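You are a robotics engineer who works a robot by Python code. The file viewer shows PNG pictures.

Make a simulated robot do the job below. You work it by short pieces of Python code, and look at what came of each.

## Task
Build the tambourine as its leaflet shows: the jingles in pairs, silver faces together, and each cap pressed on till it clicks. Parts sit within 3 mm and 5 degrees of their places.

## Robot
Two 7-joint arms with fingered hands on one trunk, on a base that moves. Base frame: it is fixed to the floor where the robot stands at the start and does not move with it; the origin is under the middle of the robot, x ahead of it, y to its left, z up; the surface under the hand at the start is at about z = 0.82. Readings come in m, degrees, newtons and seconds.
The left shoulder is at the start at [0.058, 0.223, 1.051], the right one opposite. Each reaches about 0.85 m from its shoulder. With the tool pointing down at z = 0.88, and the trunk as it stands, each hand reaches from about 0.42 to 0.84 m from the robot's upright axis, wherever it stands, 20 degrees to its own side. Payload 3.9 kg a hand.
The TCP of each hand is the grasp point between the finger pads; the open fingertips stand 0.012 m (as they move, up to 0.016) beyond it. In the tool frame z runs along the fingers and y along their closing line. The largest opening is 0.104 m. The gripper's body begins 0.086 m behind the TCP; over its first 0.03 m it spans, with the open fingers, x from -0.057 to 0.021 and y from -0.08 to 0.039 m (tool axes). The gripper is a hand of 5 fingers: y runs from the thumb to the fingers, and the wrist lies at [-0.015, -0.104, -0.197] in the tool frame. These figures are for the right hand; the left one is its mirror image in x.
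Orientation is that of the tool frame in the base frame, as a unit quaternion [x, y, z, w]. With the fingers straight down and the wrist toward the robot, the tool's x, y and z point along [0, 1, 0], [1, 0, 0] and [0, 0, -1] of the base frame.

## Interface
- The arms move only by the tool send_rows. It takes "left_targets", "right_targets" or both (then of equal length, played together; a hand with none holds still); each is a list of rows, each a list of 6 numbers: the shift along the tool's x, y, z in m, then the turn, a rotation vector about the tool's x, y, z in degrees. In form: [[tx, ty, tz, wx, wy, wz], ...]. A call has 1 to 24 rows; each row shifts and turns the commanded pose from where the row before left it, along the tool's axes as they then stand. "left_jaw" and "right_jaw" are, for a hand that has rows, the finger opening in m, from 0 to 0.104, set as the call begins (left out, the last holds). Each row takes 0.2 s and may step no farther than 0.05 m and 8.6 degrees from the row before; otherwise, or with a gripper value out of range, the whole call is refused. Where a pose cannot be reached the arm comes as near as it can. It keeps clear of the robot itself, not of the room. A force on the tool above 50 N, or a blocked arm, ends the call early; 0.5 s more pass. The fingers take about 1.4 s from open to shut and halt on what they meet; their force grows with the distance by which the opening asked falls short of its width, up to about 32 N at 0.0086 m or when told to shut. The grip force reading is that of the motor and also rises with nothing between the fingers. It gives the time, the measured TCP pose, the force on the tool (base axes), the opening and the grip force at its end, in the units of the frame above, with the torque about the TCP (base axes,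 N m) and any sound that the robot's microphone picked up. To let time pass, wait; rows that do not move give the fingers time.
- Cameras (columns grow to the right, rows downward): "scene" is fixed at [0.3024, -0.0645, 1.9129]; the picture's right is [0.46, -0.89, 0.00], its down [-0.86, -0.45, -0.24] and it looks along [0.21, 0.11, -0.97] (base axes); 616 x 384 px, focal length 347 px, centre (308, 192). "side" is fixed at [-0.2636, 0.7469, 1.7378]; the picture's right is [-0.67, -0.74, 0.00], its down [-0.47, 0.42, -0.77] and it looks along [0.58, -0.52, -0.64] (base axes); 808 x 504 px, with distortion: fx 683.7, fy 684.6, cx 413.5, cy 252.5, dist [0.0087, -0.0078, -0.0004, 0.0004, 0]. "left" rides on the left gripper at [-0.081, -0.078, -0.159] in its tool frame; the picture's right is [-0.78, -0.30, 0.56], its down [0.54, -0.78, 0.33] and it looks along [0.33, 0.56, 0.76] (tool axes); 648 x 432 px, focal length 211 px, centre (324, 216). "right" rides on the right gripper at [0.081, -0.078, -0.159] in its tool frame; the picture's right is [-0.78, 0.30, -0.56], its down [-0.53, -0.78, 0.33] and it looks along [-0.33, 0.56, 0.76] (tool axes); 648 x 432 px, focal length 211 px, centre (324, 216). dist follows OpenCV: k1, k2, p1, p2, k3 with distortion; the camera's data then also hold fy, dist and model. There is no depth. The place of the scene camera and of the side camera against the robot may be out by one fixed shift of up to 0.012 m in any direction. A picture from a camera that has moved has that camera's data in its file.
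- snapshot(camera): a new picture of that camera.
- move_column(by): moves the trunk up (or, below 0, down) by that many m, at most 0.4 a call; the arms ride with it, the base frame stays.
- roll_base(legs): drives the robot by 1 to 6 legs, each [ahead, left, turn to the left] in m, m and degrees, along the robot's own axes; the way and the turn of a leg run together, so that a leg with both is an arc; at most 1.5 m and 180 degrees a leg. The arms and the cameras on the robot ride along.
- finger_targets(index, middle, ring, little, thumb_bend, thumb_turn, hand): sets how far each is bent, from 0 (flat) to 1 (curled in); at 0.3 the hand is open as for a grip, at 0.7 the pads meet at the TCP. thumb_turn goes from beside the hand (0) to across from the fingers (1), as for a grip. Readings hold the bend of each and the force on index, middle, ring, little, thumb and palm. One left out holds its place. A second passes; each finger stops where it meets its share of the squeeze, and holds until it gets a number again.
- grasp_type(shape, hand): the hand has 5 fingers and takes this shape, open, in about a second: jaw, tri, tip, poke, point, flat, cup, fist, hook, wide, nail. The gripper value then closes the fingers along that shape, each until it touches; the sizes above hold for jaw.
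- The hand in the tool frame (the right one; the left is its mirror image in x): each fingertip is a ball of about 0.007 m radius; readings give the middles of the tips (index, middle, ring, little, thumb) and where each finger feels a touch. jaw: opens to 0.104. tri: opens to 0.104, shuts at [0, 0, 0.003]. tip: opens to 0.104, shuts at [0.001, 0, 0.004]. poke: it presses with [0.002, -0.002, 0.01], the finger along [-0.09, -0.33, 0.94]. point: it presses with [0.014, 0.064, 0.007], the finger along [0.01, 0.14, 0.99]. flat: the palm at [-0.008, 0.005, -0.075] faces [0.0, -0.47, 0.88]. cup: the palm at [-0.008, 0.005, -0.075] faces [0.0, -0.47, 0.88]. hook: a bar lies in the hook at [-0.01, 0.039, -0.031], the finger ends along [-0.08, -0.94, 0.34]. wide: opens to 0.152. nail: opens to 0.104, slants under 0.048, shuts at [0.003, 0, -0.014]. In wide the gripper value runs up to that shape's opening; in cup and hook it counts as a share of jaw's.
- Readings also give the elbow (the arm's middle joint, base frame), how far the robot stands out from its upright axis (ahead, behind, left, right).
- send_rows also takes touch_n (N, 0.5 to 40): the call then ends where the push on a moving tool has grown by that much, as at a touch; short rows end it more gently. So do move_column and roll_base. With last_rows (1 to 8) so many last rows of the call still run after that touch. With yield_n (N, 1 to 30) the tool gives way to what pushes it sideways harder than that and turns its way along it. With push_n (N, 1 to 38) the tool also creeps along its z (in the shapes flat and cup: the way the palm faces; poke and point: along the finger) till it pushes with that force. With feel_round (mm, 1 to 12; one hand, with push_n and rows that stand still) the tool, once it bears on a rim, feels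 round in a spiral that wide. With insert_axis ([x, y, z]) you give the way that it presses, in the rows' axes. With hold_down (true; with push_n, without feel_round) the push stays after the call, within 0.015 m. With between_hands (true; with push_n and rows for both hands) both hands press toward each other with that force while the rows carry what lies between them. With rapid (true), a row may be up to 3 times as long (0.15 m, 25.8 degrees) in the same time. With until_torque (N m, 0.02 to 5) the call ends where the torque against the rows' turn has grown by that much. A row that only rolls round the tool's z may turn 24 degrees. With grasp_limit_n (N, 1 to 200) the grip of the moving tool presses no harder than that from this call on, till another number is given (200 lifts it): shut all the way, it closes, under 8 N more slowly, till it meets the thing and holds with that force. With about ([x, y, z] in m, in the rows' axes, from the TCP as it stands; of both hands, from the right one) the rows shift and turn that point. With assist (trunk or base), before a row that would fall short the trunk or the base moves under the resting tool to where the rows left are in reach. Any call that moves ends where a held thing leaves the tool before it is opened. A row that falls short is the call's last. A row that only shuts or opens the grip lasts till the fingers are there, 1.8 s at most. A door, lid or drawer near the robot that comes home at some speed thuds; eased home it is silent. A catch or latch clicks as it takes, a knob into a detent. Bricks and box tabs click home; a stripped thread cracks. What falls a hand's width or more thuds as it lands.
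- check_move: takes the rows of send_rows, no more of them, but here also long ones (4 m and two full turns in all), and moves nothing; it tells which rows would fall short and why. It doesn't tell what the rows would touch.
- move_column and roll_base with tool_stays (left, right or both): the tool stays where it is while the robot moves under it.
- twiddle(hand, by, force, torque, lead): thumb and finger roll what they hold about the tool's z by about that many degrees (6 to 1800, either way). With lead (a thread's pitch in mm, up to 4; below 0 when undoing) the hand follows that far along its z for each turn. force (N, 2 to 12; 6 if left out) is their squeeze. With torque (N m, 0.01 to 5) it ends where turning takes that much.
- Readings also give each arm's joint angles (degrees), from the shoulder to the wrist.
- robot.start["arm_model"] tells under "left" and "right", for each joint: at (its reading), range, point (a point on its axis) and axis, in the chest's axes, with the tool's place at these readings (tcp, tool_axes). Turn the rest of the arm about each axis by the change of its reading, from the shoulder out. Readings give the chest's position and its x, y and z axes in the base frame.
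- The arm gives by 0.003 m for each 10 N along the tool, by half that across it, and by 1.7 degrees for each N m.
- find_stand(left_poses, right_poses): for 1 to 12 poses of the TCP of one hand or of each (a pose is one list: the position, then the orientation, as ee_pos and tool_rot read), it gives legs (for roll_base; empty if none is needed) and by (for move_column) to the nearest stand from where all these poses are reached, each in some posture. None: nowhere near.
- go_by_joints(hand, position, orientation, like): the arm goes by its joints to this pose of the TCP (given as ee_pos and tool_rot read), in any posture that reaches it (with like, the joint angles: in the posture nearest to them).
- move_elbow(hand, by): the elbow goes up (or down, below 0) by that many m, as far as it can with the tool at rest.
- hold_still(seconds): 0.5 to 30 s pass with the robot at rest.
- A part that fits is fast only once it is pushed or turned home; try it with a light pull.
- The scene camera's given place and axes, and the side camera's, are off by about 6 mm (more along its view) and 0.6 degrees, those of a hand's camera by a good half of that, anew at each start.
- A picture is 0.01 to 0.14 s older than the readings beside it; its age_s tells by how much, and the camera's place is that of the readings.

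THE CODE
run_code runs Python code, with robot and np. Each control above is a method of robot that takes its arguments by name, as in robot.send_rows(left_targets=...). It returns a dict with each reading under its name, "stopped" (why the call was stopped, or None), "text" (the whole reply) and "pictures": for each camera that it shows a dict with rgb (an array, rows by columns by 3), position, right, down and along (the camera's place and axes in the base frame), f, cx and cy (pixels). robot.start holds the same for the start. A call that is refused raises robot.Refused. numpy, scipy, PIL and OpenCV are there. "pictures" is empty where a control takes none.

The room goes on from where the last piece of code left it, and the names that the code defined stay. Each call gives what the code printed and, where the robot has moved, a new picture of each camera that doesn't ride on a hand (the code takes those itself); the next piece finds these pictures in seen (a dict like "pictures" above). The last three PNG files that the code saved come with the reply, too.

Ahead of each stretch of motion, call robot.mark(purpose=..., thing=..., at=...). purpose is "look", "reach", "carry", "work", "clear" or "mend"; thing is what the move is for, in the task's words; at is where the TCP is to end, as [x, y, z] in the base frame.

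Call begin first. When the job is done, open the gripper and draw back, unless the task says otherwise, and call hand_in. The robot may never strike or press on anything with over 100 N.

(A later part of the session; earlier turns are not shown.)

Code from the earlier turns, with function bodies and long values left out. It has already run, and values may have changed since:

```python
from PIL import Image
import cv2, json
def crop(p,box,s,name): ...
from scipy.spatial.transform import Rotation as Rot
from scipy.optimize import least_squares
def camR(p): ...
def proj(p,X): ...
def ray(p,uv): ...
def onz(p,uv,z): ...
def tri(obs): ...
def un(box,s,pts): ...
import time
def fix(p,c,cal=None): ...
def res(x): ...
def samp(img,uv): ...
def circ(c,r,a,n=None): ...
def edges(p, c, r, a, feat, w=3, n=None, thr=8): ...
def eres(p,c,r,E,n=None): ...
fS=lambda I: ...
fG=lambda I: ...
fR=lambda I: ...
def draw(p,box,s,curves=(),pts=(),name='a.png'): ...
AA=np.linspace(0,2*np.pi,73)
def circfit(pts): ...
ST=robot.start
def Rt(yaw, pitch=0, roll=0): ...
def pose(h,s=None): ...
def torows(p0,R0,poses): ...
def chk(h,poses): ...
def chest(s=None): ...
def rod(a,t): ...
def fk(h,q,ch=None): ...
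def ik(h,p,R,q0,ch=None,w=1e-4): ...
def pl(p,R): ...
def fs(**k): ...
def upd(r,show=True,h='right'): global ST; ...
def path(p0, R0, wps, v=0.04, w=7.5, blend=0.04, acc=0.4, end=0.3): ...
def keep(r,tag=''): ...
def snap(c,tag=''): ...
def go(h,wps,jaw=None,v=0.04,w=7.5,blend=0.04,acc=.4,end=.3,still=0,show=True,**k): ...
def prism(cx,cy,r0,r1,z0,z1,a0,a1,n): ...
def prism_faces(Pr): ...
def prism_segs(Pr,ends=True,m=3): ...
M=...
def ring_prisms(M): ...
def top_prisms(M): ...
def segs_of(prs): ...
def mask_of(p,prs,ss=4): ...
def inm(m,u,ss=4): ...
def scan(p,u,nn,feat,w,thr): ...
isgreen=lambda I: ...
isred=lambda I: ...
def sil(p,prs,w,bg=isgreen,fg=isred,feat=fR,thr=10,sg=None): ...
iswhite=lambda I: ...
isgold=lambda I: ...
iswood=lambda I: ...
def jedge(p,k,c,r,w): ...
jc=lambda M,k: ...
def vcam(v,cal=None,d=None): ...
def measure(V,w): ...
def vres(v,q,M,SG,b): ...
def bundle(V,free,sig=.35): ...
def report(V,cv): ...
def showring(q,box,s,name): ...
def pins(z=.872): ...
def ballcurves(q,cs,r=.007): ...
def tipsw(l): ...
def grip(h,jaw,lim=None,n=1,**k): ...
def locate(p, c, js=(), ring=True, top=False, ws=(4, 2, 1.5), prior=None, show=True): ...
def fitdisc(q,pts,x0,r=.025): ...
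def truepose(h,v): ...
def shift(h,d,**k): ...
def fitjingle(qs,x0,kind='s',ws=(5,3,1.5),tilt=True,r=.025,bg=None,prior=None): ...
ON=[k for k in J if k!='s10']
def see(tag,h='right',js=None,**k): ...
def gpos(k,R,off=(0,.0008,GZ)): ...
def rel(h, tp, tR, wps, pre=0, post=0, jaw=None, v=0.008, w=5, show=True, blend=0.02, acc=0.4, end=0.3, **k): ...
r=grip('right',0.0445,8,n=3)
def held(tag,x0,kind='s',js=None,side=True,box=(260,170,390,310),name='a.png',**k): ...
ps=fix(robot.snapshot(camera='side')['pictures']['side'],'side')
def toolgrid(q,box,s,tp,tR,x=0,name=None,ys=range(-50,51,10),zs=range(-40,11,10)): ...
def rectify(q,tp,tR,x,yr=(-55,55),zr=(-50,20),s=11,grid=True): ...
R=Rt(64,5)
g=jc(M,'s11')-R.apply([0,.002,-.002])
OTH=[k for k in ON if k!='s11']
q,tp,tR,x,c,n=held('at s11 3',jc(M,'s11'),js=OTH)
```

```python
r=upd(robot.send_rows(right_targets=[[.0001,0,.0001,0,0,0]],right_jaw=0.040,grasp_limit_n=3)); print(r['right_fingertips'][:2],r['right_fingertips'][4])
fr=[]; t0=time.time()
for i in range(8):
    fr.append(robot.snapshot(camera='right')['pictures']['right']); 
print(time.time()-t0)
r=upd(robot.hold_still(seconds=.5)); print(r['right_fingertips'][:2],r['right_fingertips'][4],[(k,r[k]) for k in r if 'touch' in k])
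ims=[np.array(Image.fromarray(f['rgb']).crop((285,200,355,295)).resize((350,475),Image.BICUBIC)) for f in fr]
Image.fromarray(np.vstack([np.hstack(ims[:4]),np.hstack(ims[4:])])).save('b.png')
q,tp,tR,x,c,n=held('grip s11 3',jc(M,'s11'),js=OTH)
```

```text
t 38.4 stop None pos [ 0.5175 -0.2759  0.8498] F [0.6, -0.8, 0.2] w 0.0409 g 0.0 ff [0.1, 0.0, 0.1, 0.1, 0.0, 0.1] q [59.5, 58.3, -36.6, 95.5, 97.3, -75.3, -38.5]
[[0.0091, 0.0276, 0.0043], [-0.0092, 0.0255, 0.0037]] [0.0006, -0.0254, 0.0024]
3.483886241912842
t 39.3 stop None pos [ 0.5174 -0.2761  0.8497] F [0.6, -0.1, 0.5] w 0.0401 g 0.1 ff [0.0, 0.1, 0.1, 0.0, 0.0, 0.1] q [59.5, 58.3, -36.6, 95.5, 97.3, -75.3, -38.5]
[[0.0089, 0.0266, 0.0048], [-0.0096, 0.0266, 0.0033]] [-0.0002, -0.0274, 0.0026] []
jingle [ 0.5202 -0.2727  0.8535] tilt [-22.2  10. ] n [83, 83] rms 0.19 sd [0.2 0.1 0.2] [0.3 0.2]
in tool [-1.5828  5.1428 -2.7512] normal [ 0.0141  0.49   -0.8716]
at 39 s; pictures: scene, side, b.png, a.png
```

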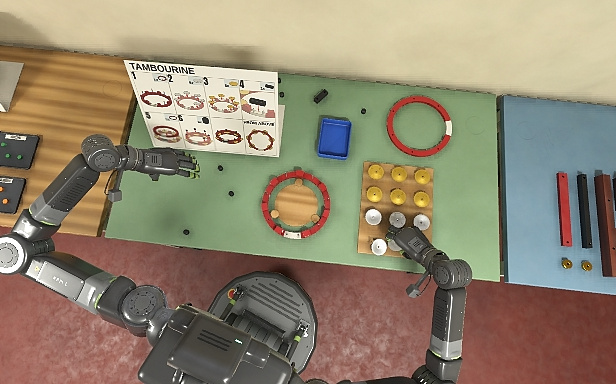

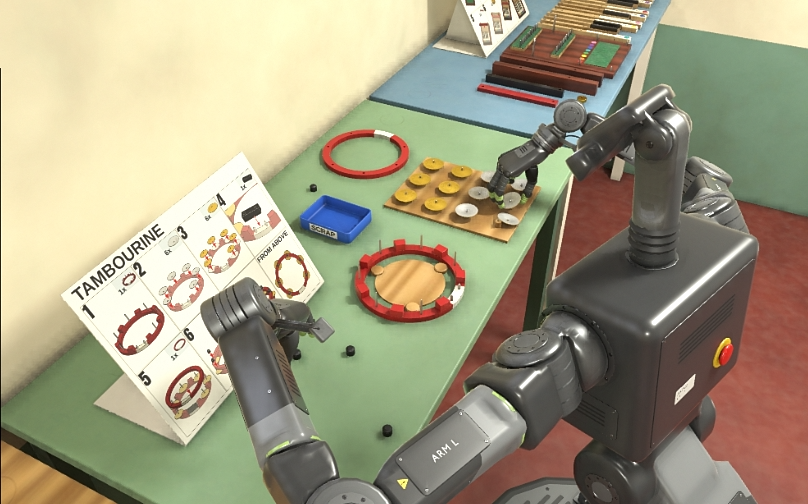

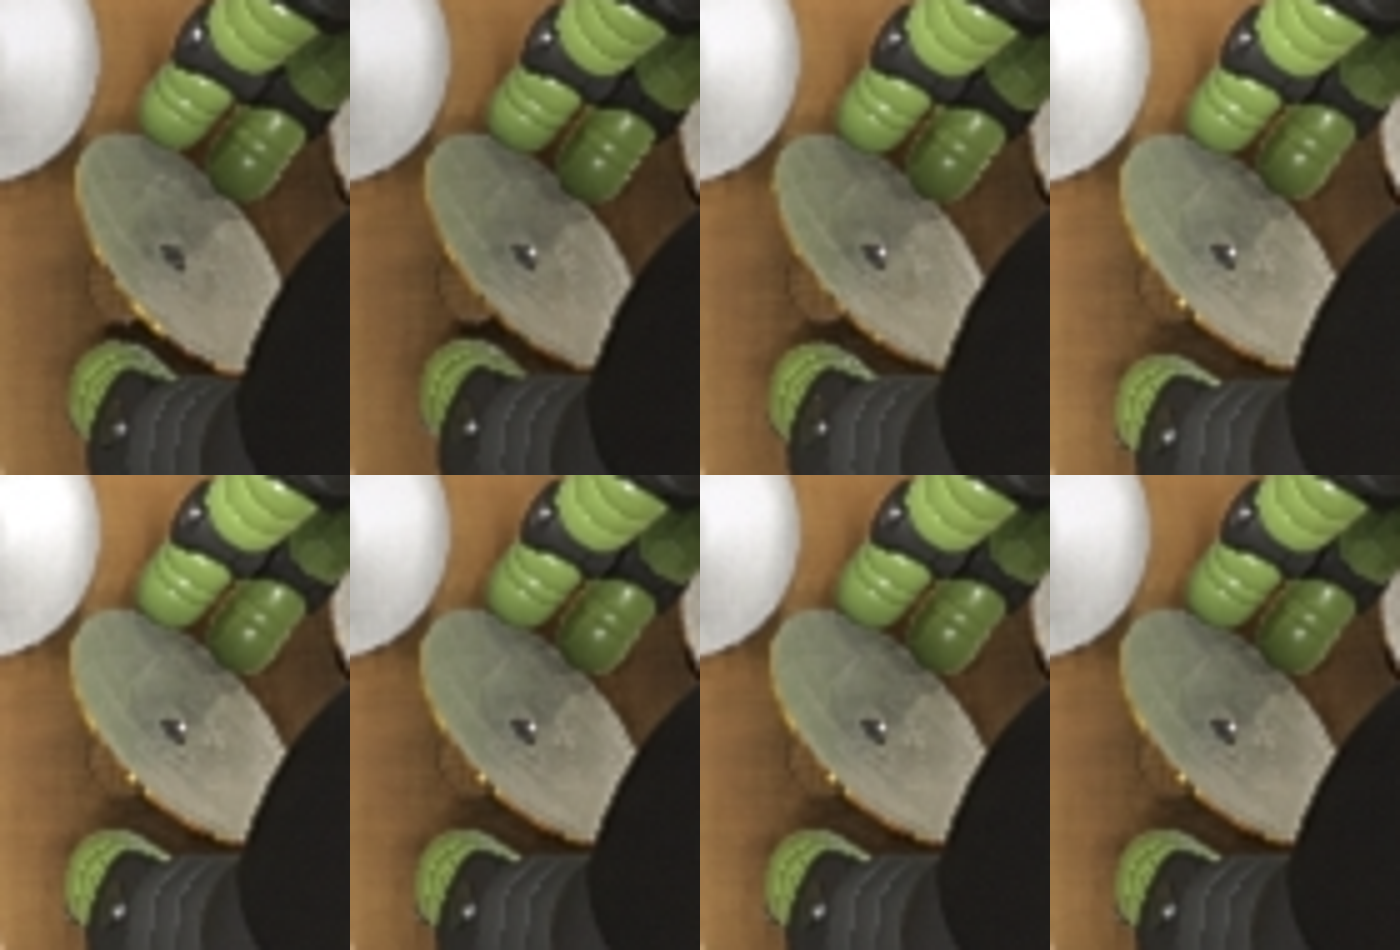

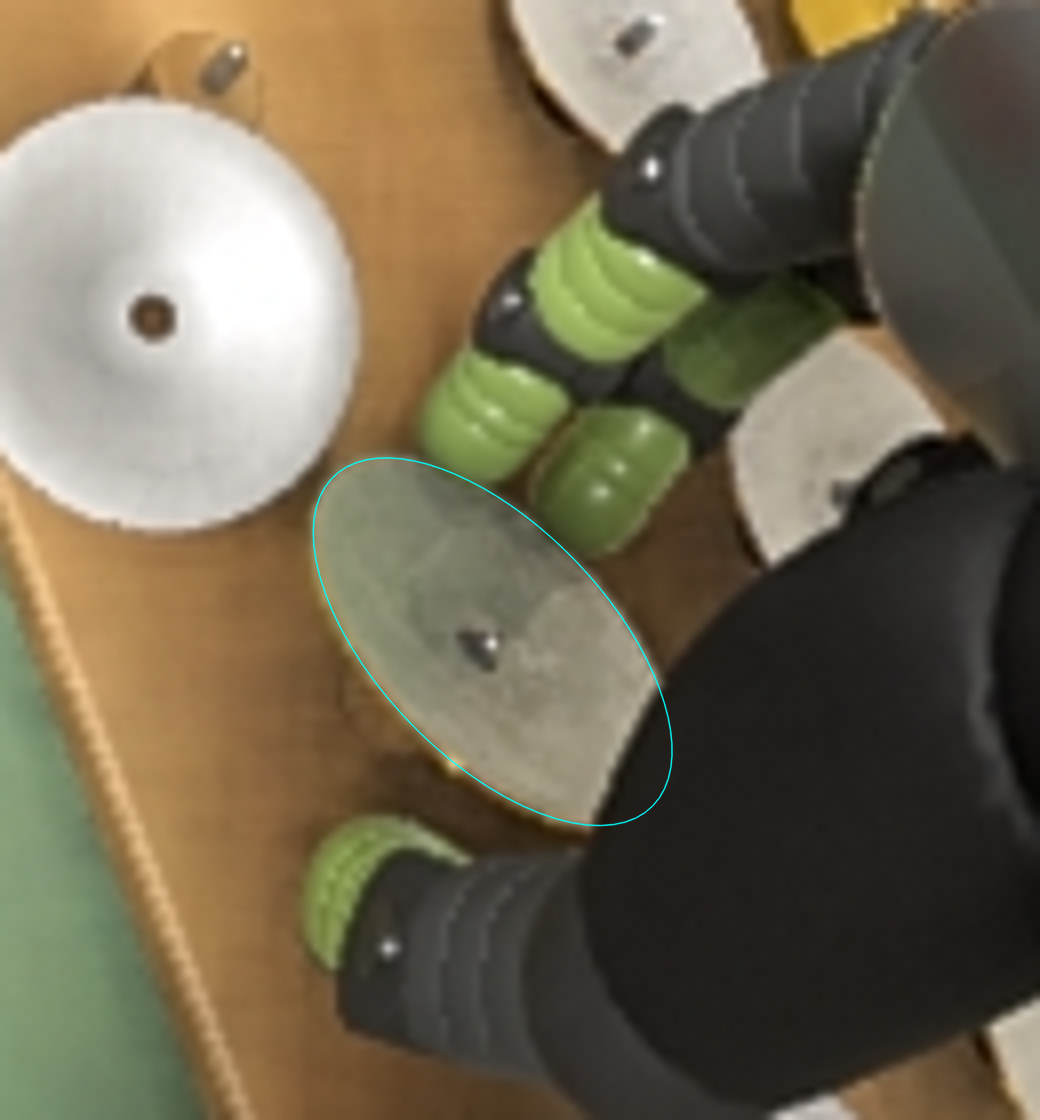

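```python
ps=fix(robot.snapshot(camera='side')['pictures']['side'],'side')
def gridcrop(p,box,s,name,step=5,curves=()):
    im=draw(p,box,s,curves,name=None)
    for u in range((box[0]//step+1)*step,box[2],step):
        cv2.putText(im,str(u),(int((u-box[0])*s)-14,12),0,.42,(255,255,255),1)
        for w in range((box[1]//step+1)*step,box[3],step): cv2.drawMarker(im,(int((u-box[0])*s),int((w-box[1])*s)),(255,0,255),cv2.MARKER_CROSS,5,1)
    for w in range((box[1]//step+1)*step,box[3],step): cv2.putText(im,str(w),(0,int((w-box[1])*s)+4),0,.42,(255,255,255),1)
    Image.fromarray(im).save(name)
gridcrop(ps,(485,180,540,215),24,'a.png'); gridcrop(q,(290,200,350,300),13,'b.png')
pc=fix(robot.snapshot(camera='scene')['pictures']['scene'],'scene'); print(proj(pc,tp)); gridcrop(pc,(378,210,428,255),22,'c.png')
KEEP=dict(q=q,ps=ps,tp=tp,tR=tR,tips=np.array(ST['right_fingertips']))
```

```text
[[396.6086 245.0832]]
at 39 s; pictures: a.png, b.png, c.png
```

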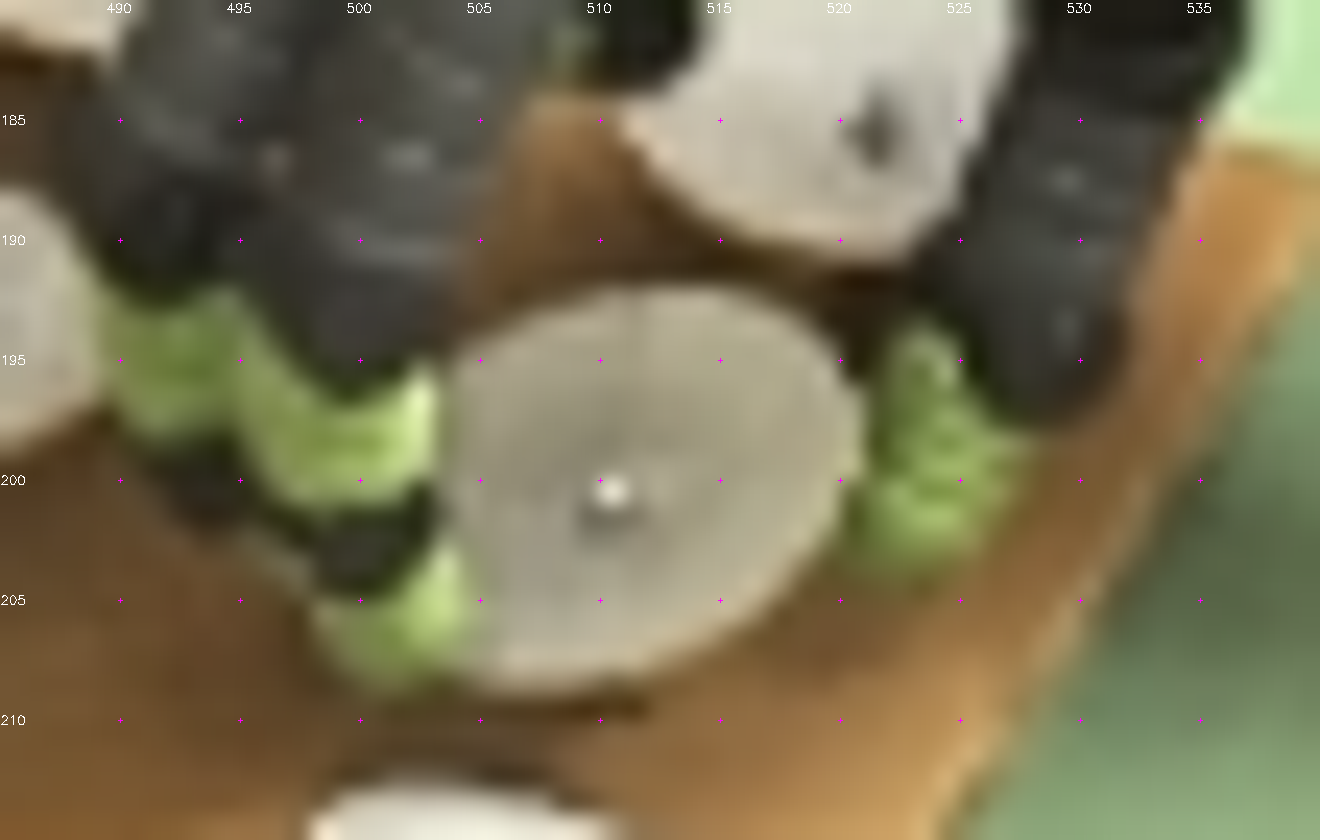

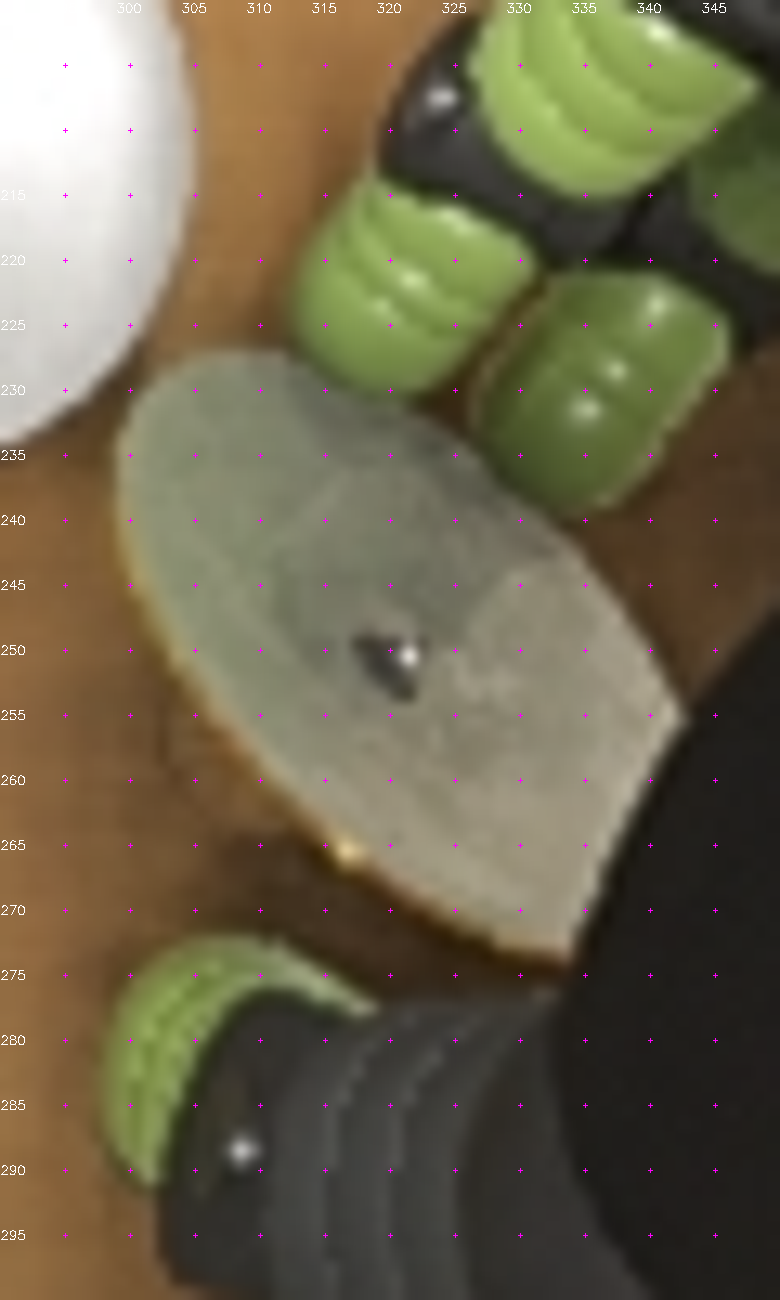

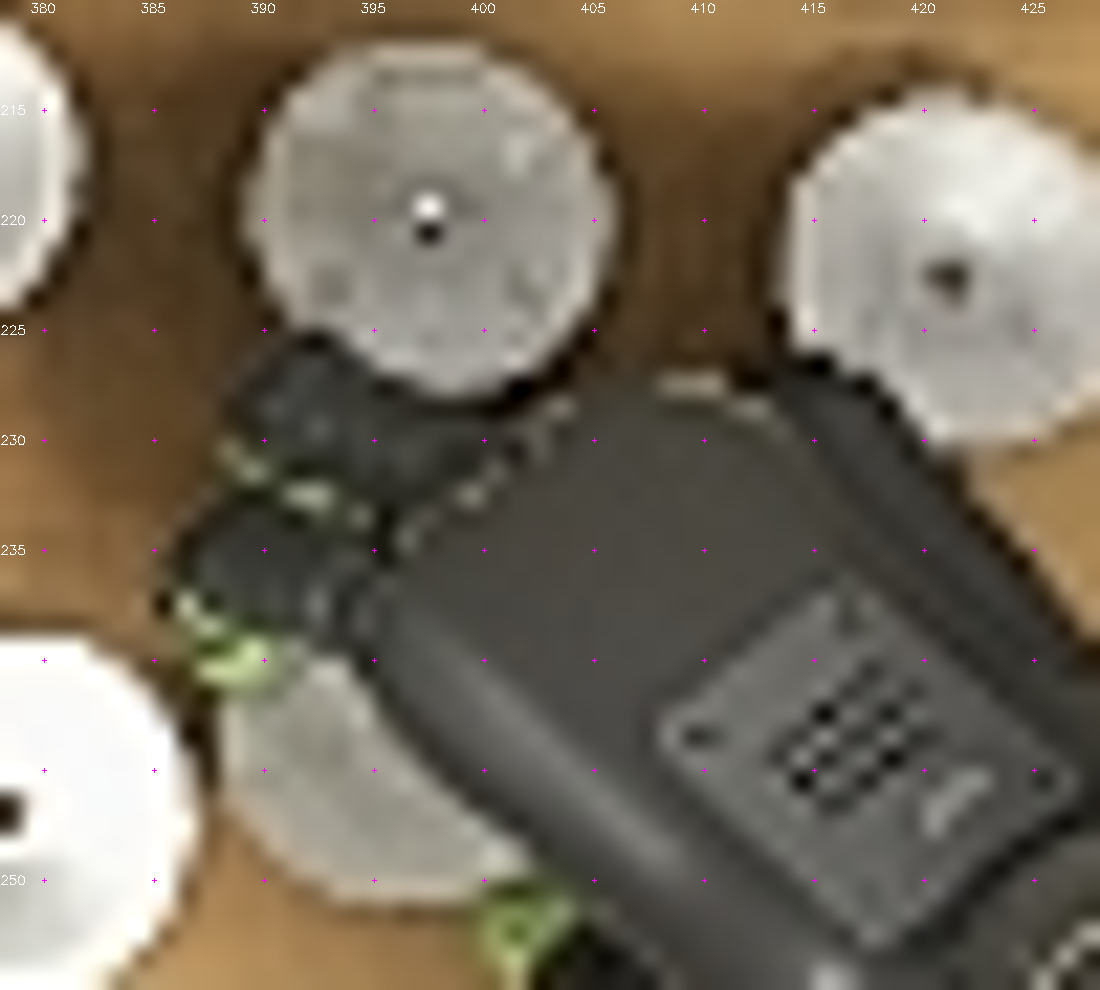

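```python
def fitball(obs,c0):
    def f(x):
        c=tp+tR.apply(x[:3]*.001); r=[]
        for p,pts in obs:
            d=ray(p,pts); w=c-p['position']; r+=list(np.linalg.norm(np.cross(d,w),axis=1)*1000-x[3])
        return r
    s=least_squares(f,np.r_[c0,6.5]); return s.x,np.round(s.fun,1)
print('thumb',KEEP['tips'][4],*fitball([(q,[(300,290),(298.2,286),(298,282),(299.3,277.5),(302,274),(306,272),(309.5,272.2)]),(ps,[(520.4,201),(520.3,202.6),(521.5,204),(523.3,204.2),(525.3,203.3),(526.9,201.5)]),(pc,[(399.8,252),(400.4,253.7),(402,254.3)])],[0,-27,0]))
print('index',KEEP['tips'][0],*fitball([(q,[(313.6,219.5),(312.5,223),(313.4,227),(316,229.6),(319.5,230.6),(323,229.4)]),(ps,[(498.1,206),(499.3,207.9),(501.3,208.8),(503.5,208.2),(504.9,206.3),(505,204.3)])],[9,28,1]))
print(tR.inv().apply(x[:3]-tp))
```

```text
thumb [-0.0002 -0.0274  0.0026] [  0.2908 -26.9161   0.2245   7.4105] [ 0.3 -0.2 -0.4 -0.1  0.4  0.9  1.  -1.5  0.   0.8  0.6  0.5  1.5 -1.  -1.2 -1.6]
index [0.0089 0.0266 0.0048] [ 8.324  28.9355  1.0715  7.4855] [-0.9 -0.6 -0.2 -0.1 -0.  -0.5  0.2  0.2  0.5  0.6  0.5  0.5]
[-0.0016  0.0051 -0.0028]
at 39 s; pictures: none, as the robot has not moved
```

```python
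R=Rt(64,0.5); g=jc(M,'s11')-R.apply([0,.002,.0003])
rel('right',tp,tR,[(g,R)],pre=2,jaw=.055,v=.002,w=2.5,post=3); print(ST['right_fingertips'])
q,tp,tR,x,c,n=held('at s11 4',jc(M,'s11'),js=OTH); print('peg in tool',tR.inv().apply(jc(M,'s11')-tp)*1000)
```

```text
t 41.6 stop None pos [ 0.5208 -0.275   0.8481] F [0.0, 0.2, 0.6] w 0.0536 g 0.0 ff [0.0, 0.0, 0.0, 0.0, 0.1, 0.0] q [63.1, 56.4, -39.1, 95.2, 93.5, -79.0, -35.7]
[[0.0089, 0.0347, 0.004], [-0.0094, 0.0343, 0.004], [-0.0252, -0.0072, -0.0559], [-0.0374, -0.0079, -0.0628], [0.0, -0.0368, 0.0025]]
jingle [ 0.5189 -0.2749  0.8504] tilt [0.8 0.3] n [119, 120] rms 0.2 sd [0.1 0.1 0.2] [0.3 0.3]
in tool [ 1.1819 -0.2231 -3.2129] normal [-0.0168 -0.0002 -0.9999]
peg in tool [ 1.1522  0.7211 -3.3644]
at 42 s; pictures: scene, side, a.png
```

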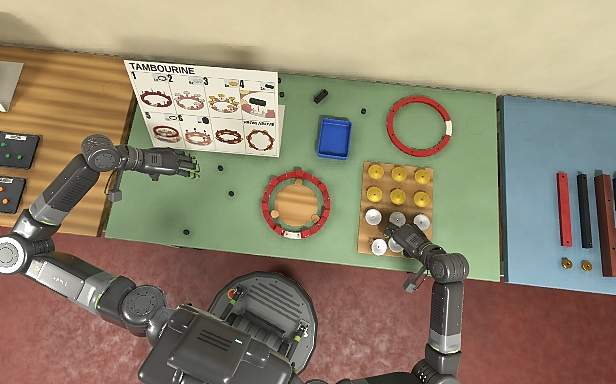

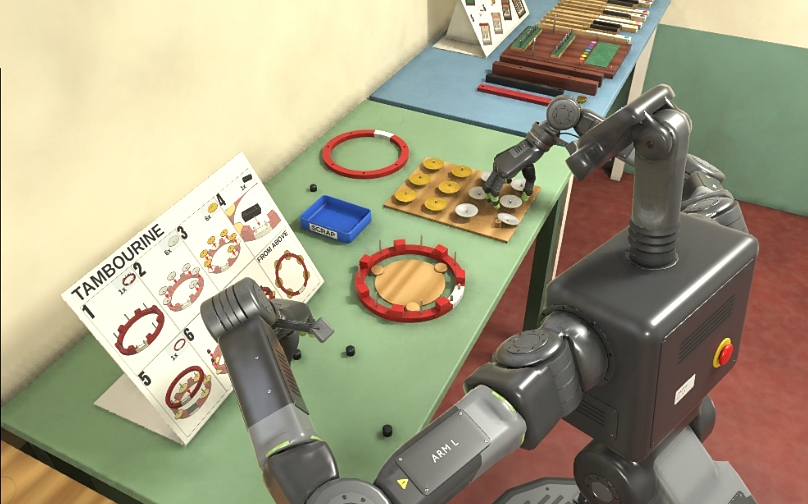

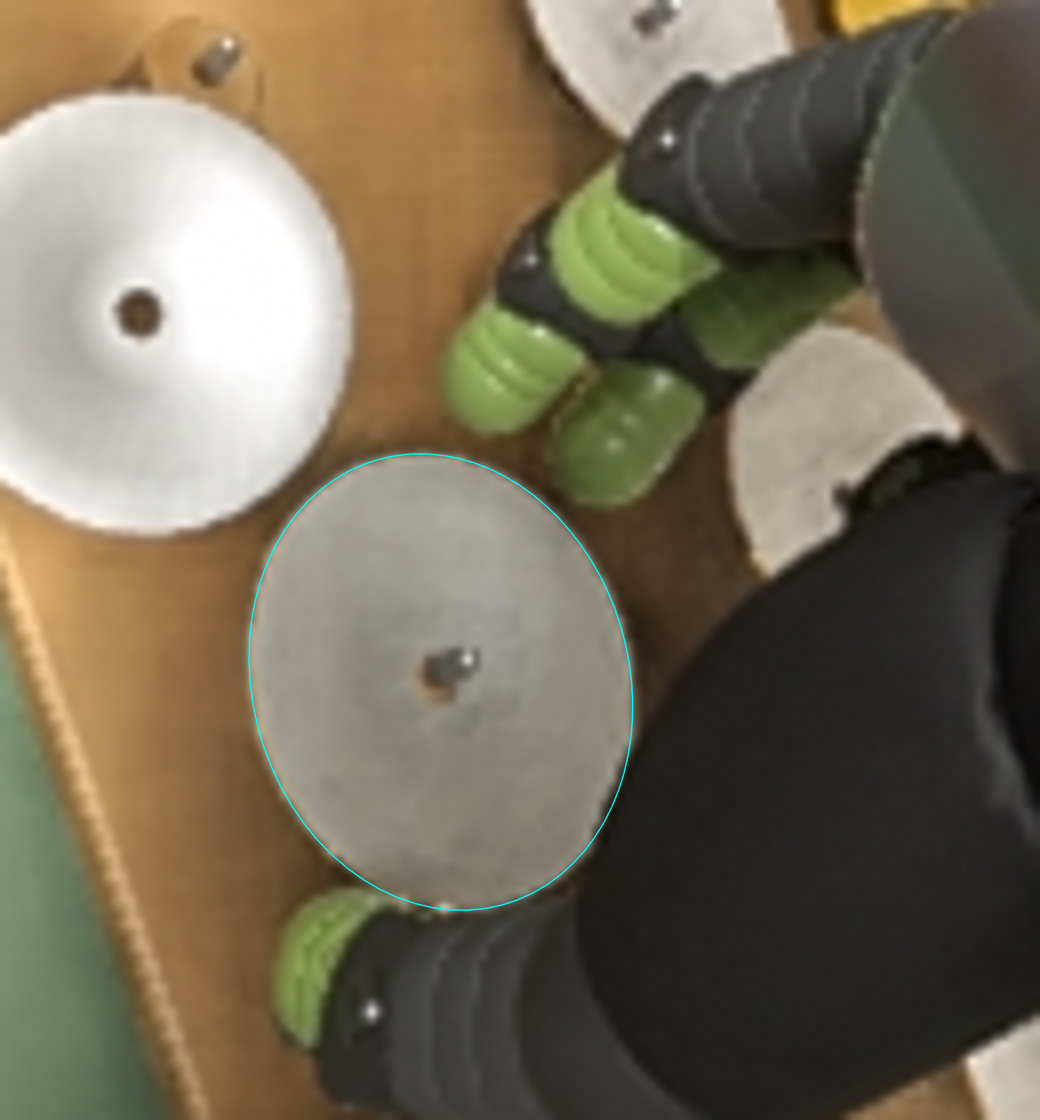

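```python
if not hasattr(robot,'_orig'):
    pass
CMD={}; HIST=[]
def send(h,rows,jaw=None,show=True,**k):
    a={h+'_targets':rows}
    if jaw is not None: a[h+'_jaw']=jaw
    if h not in CMD: CMD[h]=pose(h)
    q0=np.array(ST[h+'_joint angles']); r=upd(robot.send_rows(**a,**k),show,h); p,R=CMD[h]
    for w in rows: p=p+R.apply(w[:3]); R=R*Rot.from_rotvec(w[3:],degrees=True)
    if r['stopped'] or k.get('push_n') or k.get('yield_n'): p,R=pose(h)
    HIST.append(dict(h=h,rows=rows,c0=CMD[h],cmd=(p,R),read=pose(h),q0=q0,q=np.array(r[h+'_joint angles']),stop=r['stopped'])); CMD[h]=(p,R)
    if show: print('   read-cmd',np.round((pose(h)[0]-p)*1000,1))
    return r
def rel(h,tp,tR,wps,pre=0,post=0,jaw=None,v=.008,w=5,show=True,blend=.02,acc=.4,end=.3,**k):
    return send(h,[[0.]*6]*pre+torows(tp,tR,path(tp,tR,wps,v,w,blend,acc,end))+[[0.]*6]*post,jaw,show,**k)
def grip(h,jaw,lim=None,n=1,**k):
    if lim: k['grasp_limit_n']=lim
    r=send(h,[[0.]*6]*n,jaw,**k); t=r[h+'_fingertips']; print('   tips',t[0],t[1],t[4],[(k,r[k]) for k in r if 'touch' in k]); return r
CMD['right']=(np.array([.5198,-.2752,.8500]),pose('right')[1])
R=tR; g=jc(M,'s11')-R.apply([0,.003,-.0065])
rel('right',tp,tR,[(g,R)],v=.0015,post=2)
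q,tp,tR,x,c,n=held('at s11 5',jc(M,'s11'),js=OTH); print('peg in tool',tR.inv().apply(jc(M,'s11')-tp)*1000)
```

```text
t 43.1 stop None pos [ 0.519  -0.2777  0.8454] F [0.9, 0.5, 0.2] w 0.0536 g 0.0 ff [0.1, 0.0, 0.0, 0.0, 0.0, 0.0] q [62.8, 56.6, -39.2, 95.1, 93.6, -79.2, -35.9]
   read-cmd [ 1.2 -1.  -1.4]
jingle [ 0.519  -0.2749  0.8504] tilt [0.6 0.2] n [109, 111] rms 0.18 sd [0.1 0.1 0.2] [0.3 0.3]
in tool [ 0.5839  3.4355 -4.8914] normal [-0.007  -0.0031 -1.    ]
peg in tool [ 0.6143  4.3747 -5.0835]
at 43 s; pictures: scene, side, a.png
```

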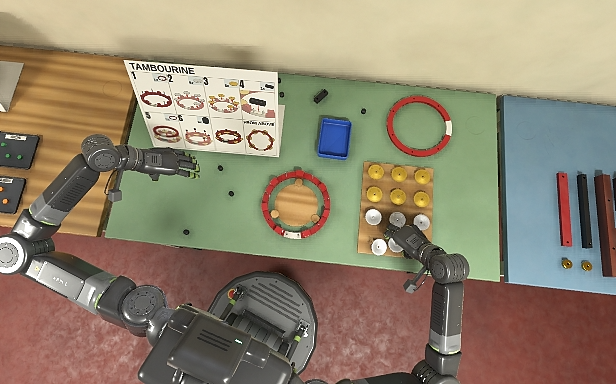

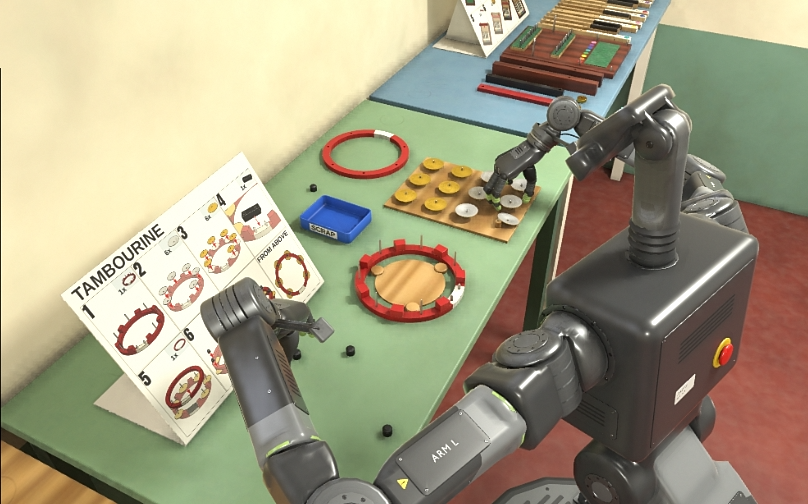

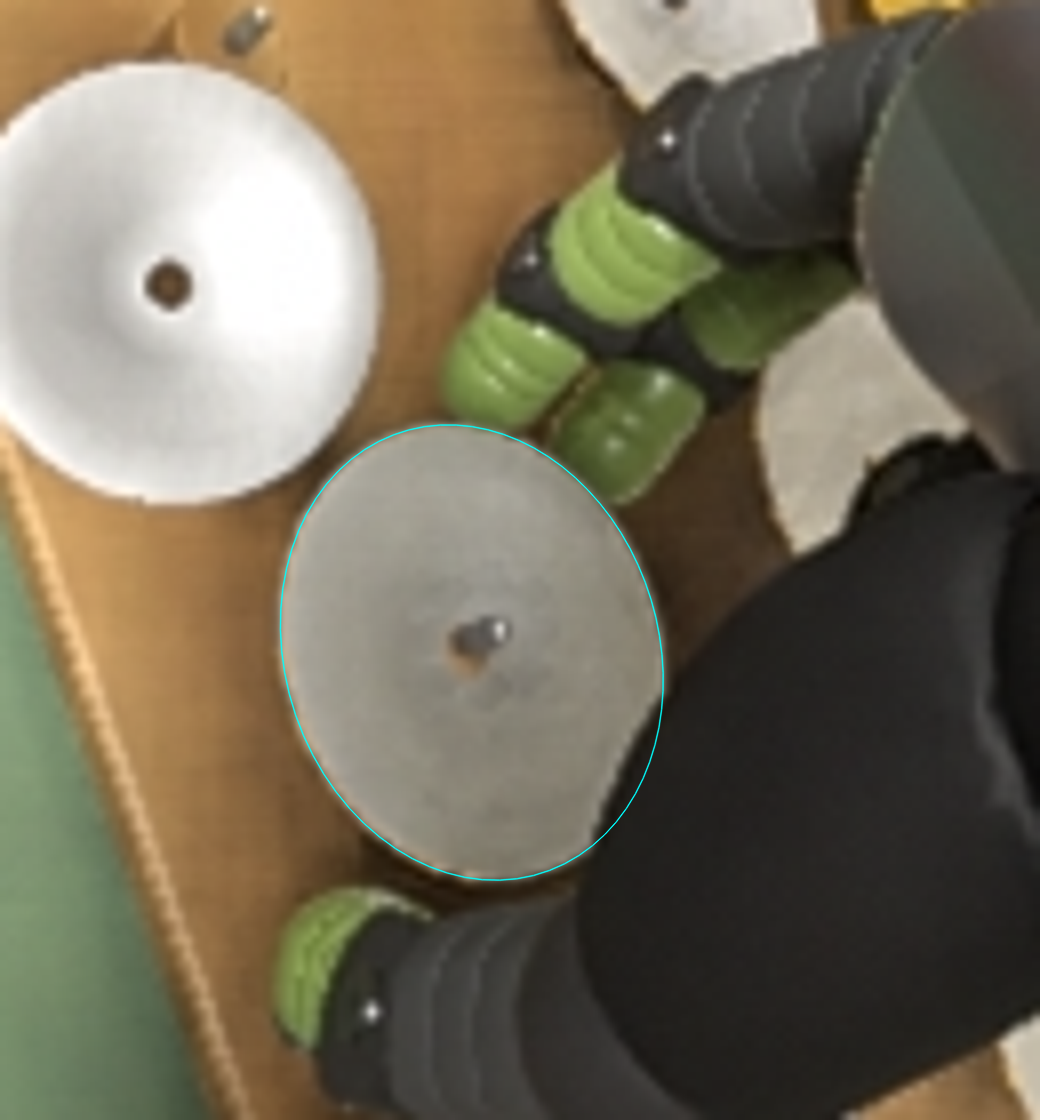

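```python
r=grip('right',0.037,4,n=3)
q,tp,tR,x,c,n=held('grip s11 5',jc(M,'s11')+[0,0,.003],js=OTH)
```

```text
t 44.7 stop None pos [ 0.5191 -0.2775  0.8456] F [0.0, 1.4, -0.5] w 0.0363 g 0.1 ff [0.0, 0.0, 0.1, 0.0, 0.0, 0.0] q [62.8, 56.6, -39.2, 95.1, 93.6, -79.2, -35.9]
   read-cmd [ 1.3 -0.8 -1.2]
   tips [0.0098, 0.023, 0.0026] [-0.0094, 0.0243, 0.0026] [0.0005, -0.0221, 0.002] []
jingle [ 0.5522 -0.2698  0.8277] tilt [37.7 23.2] n [54, 0] rms 0.41 sd [0.7 0.3 0.9] [0.6 0.9]
in tool [-27.123   22.3032  18.1368] normal [-0.588  -0.3713 -0.7186]
at 45 s; pictures: scene, side, a.png
```

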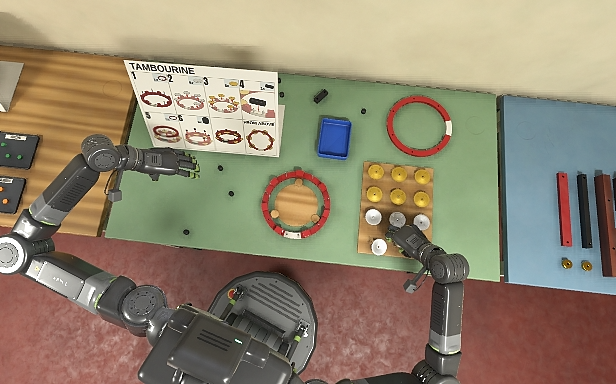

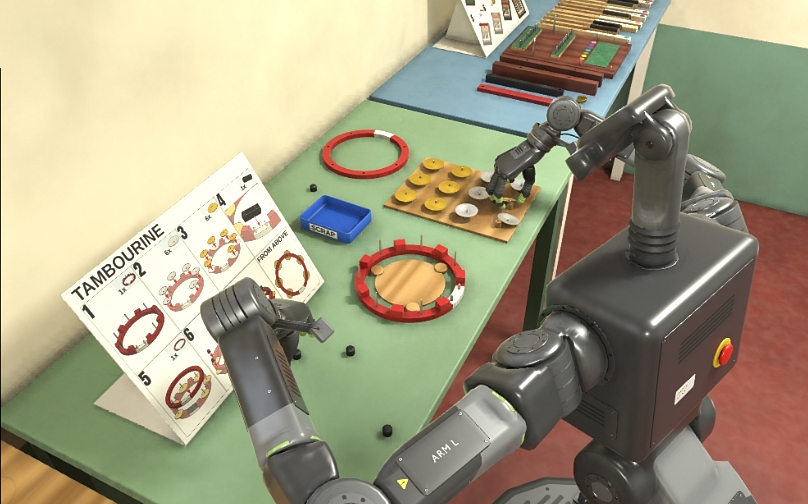

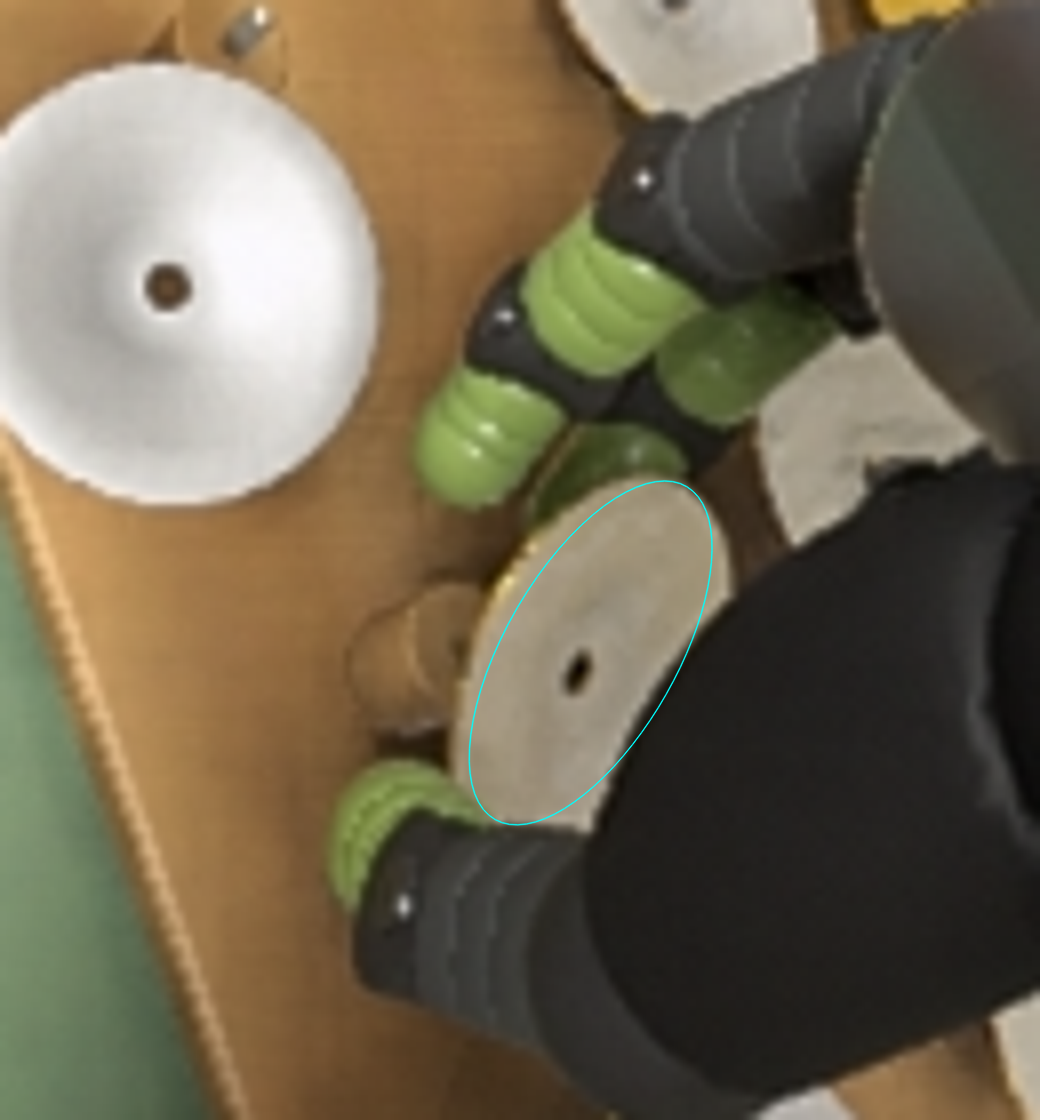

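```python
ps=fix(robot.snapshot(camera='side')['pictures']['side'],'side'); q,tp,tR=see('rolled',js=OTH)
gridcrop(ps,(478,170,543,225),18,'a.png'); gridcrop(q,(290,200,380,300),11,'b.png')
pc=fix(robot.snapshot(camera='scene')['pictures']['scene'],'scene'); gridcrop(pc,(378,210,428,260),18,'c.png')
```

```text
locate n 291 rms 0.26 {'ring': 92, 'top': 59, 'g00': 16, 'g10': 34, 's00': 34, 's02': 15, 's12': 41} cam shift [-0.9 -0.4  0.3] turn [-0.05  0.04 -0.06]
at 45 s; pictures: a.png, b.png, c.png
```

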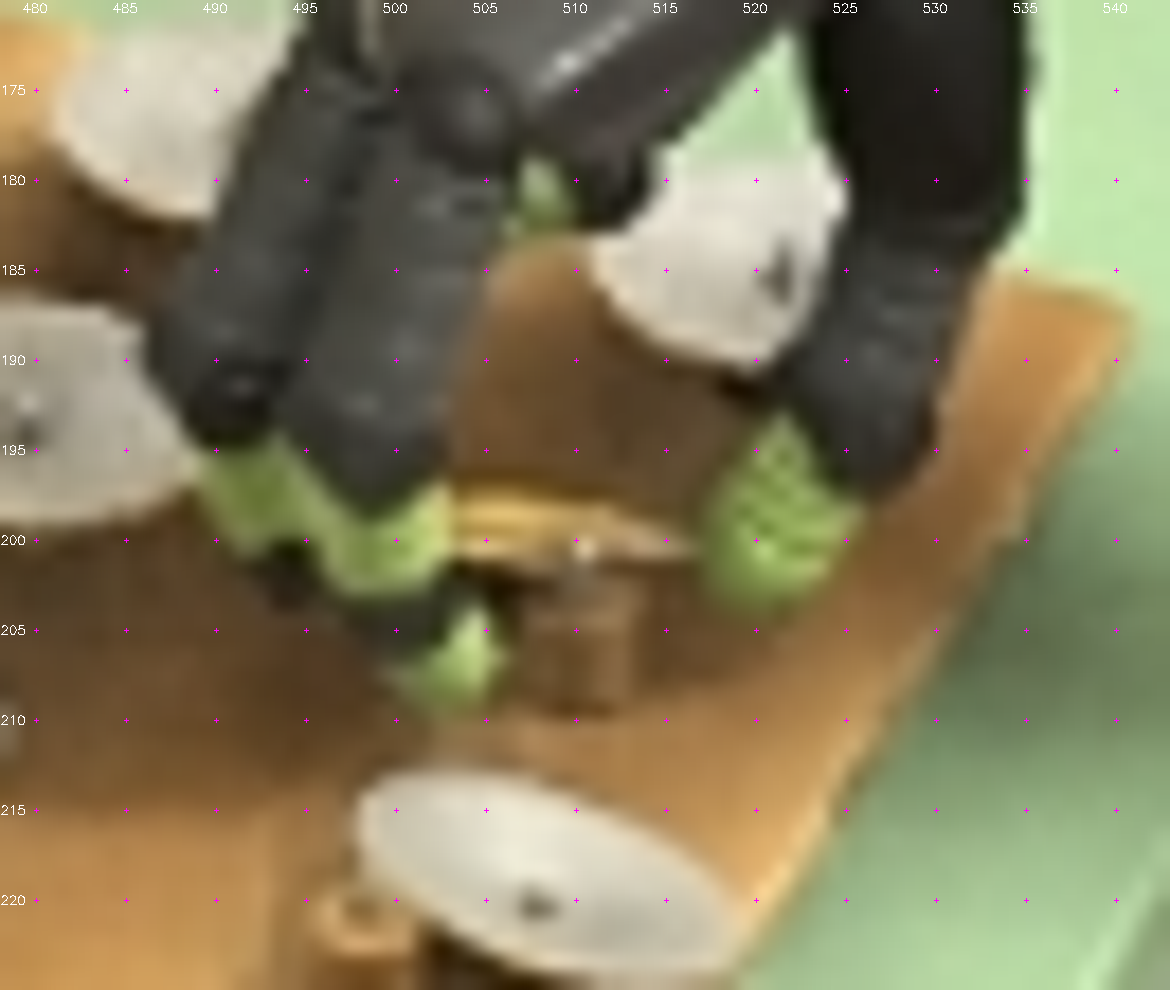

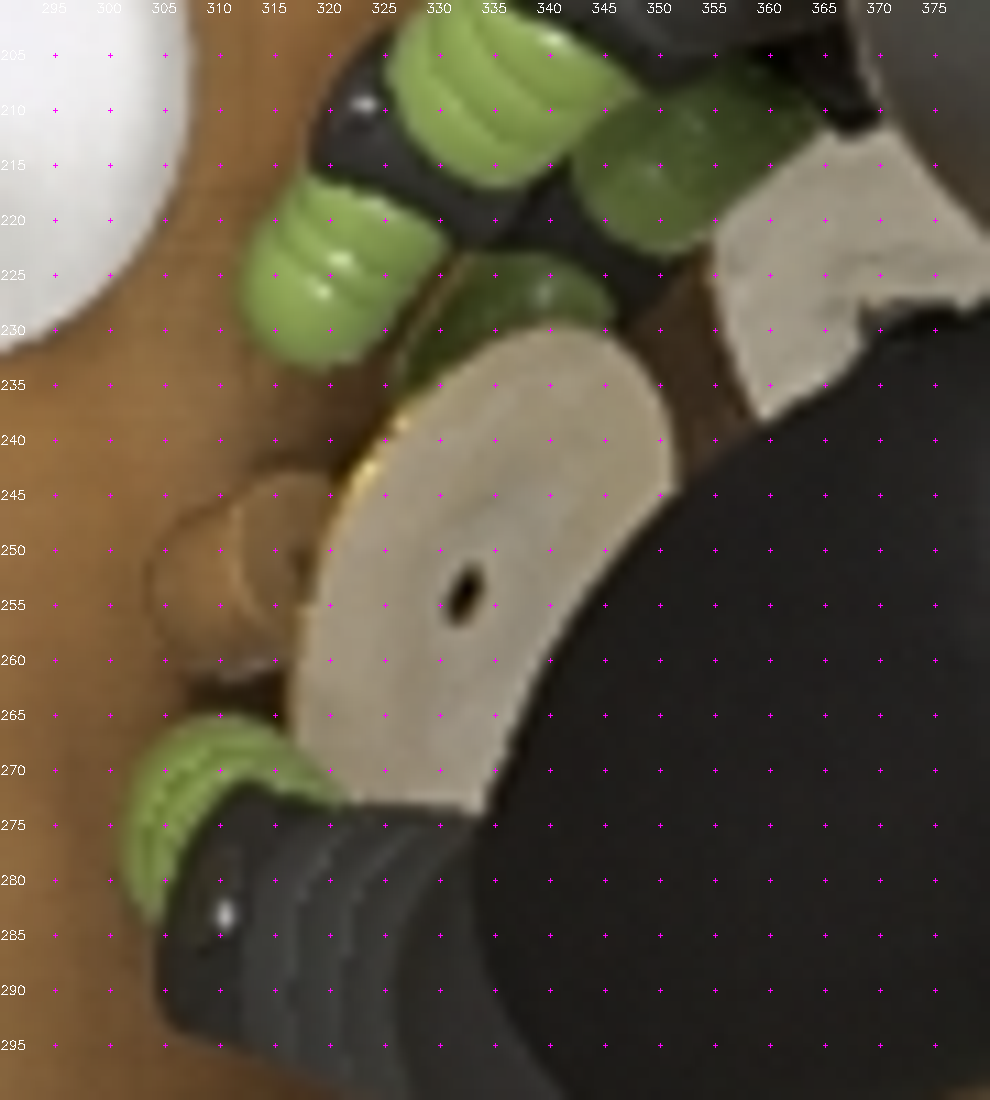

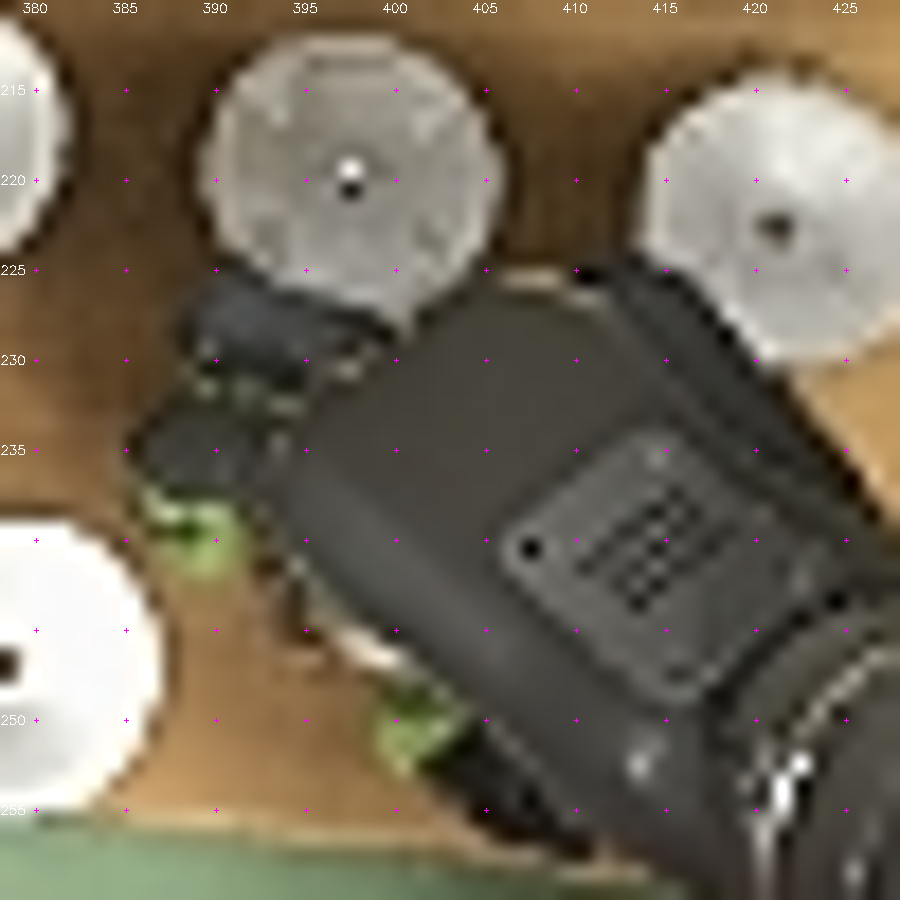

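```python
pts=np.array([(316.5,266),(317.5,256),(320,248),(324,241),(330,234.5),(336,230.7),(341,229.6),(346,231.2),(350,236),(351.6,242.5)])
pts2=np.array([(516.5,200.4),(511,201.4),(505,201.2)])
def f(x):
    r=[]
    for p_,u in ((q,pts),(ps,pts2)):
        cu=proj(p_,circ(x[:3],.025,np.linspace(0,2*np.pi,1440),x[3:])); r+=list(np.linalg.norm(u[:,None]-cu[None],axis=2).min(1))
    n=Rot.from_rotvec([*x[3:],0]).apply([0,0,1]); r+=list((proj(q,x[:3]-.0055*n)[0]-[332.2,254])*.7); return r
s=least_squares(f,[.535,-.277,.845,.4,.5],x_scale=[.001]*3+[.05]*2); xB=s.x; nB=Rot.from_rotvec([*xB[3:],0]).apply([0,0,1])
print(xB,nB,np.degrees(np.arccos(nB[2])),np.round(s.fun,1)); cu=circ(xB[:3],.025,AA,xB[3:]); print('low',cu[cu[:,2].argmin()],'high',cu[cu[:,2].argmax()],'in tool',tR.inv().apply(xB[:3]-tp)*1000,tR.inv().apply(nB))
draw(q,(290,200,380,300),8,[cu],name='a.png'); draw(ps,(478,170,543,225),12,[cu],name='b.png');
```

```text
[ 0.539  -0.2768  0.8447  0.5559  0.2963] [ 0.2771 -0.5198  0.8081] 36.09050872223842 [ 0.5  0.1  0.4  0.4  0.3  0.1  0.   0.2  0.1  0.4  1.5  0.7  1.7 -1.  -0.9]
low [ 0.5492 -0.2942  0.83  ] high [ 0.5287 -0.2594  0.8594] in tool [-18.2194  10.2949   1.1012] [-0.4753 -0.3425 -0.8104]
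at 45 s; pictures: a.png, b.png
```

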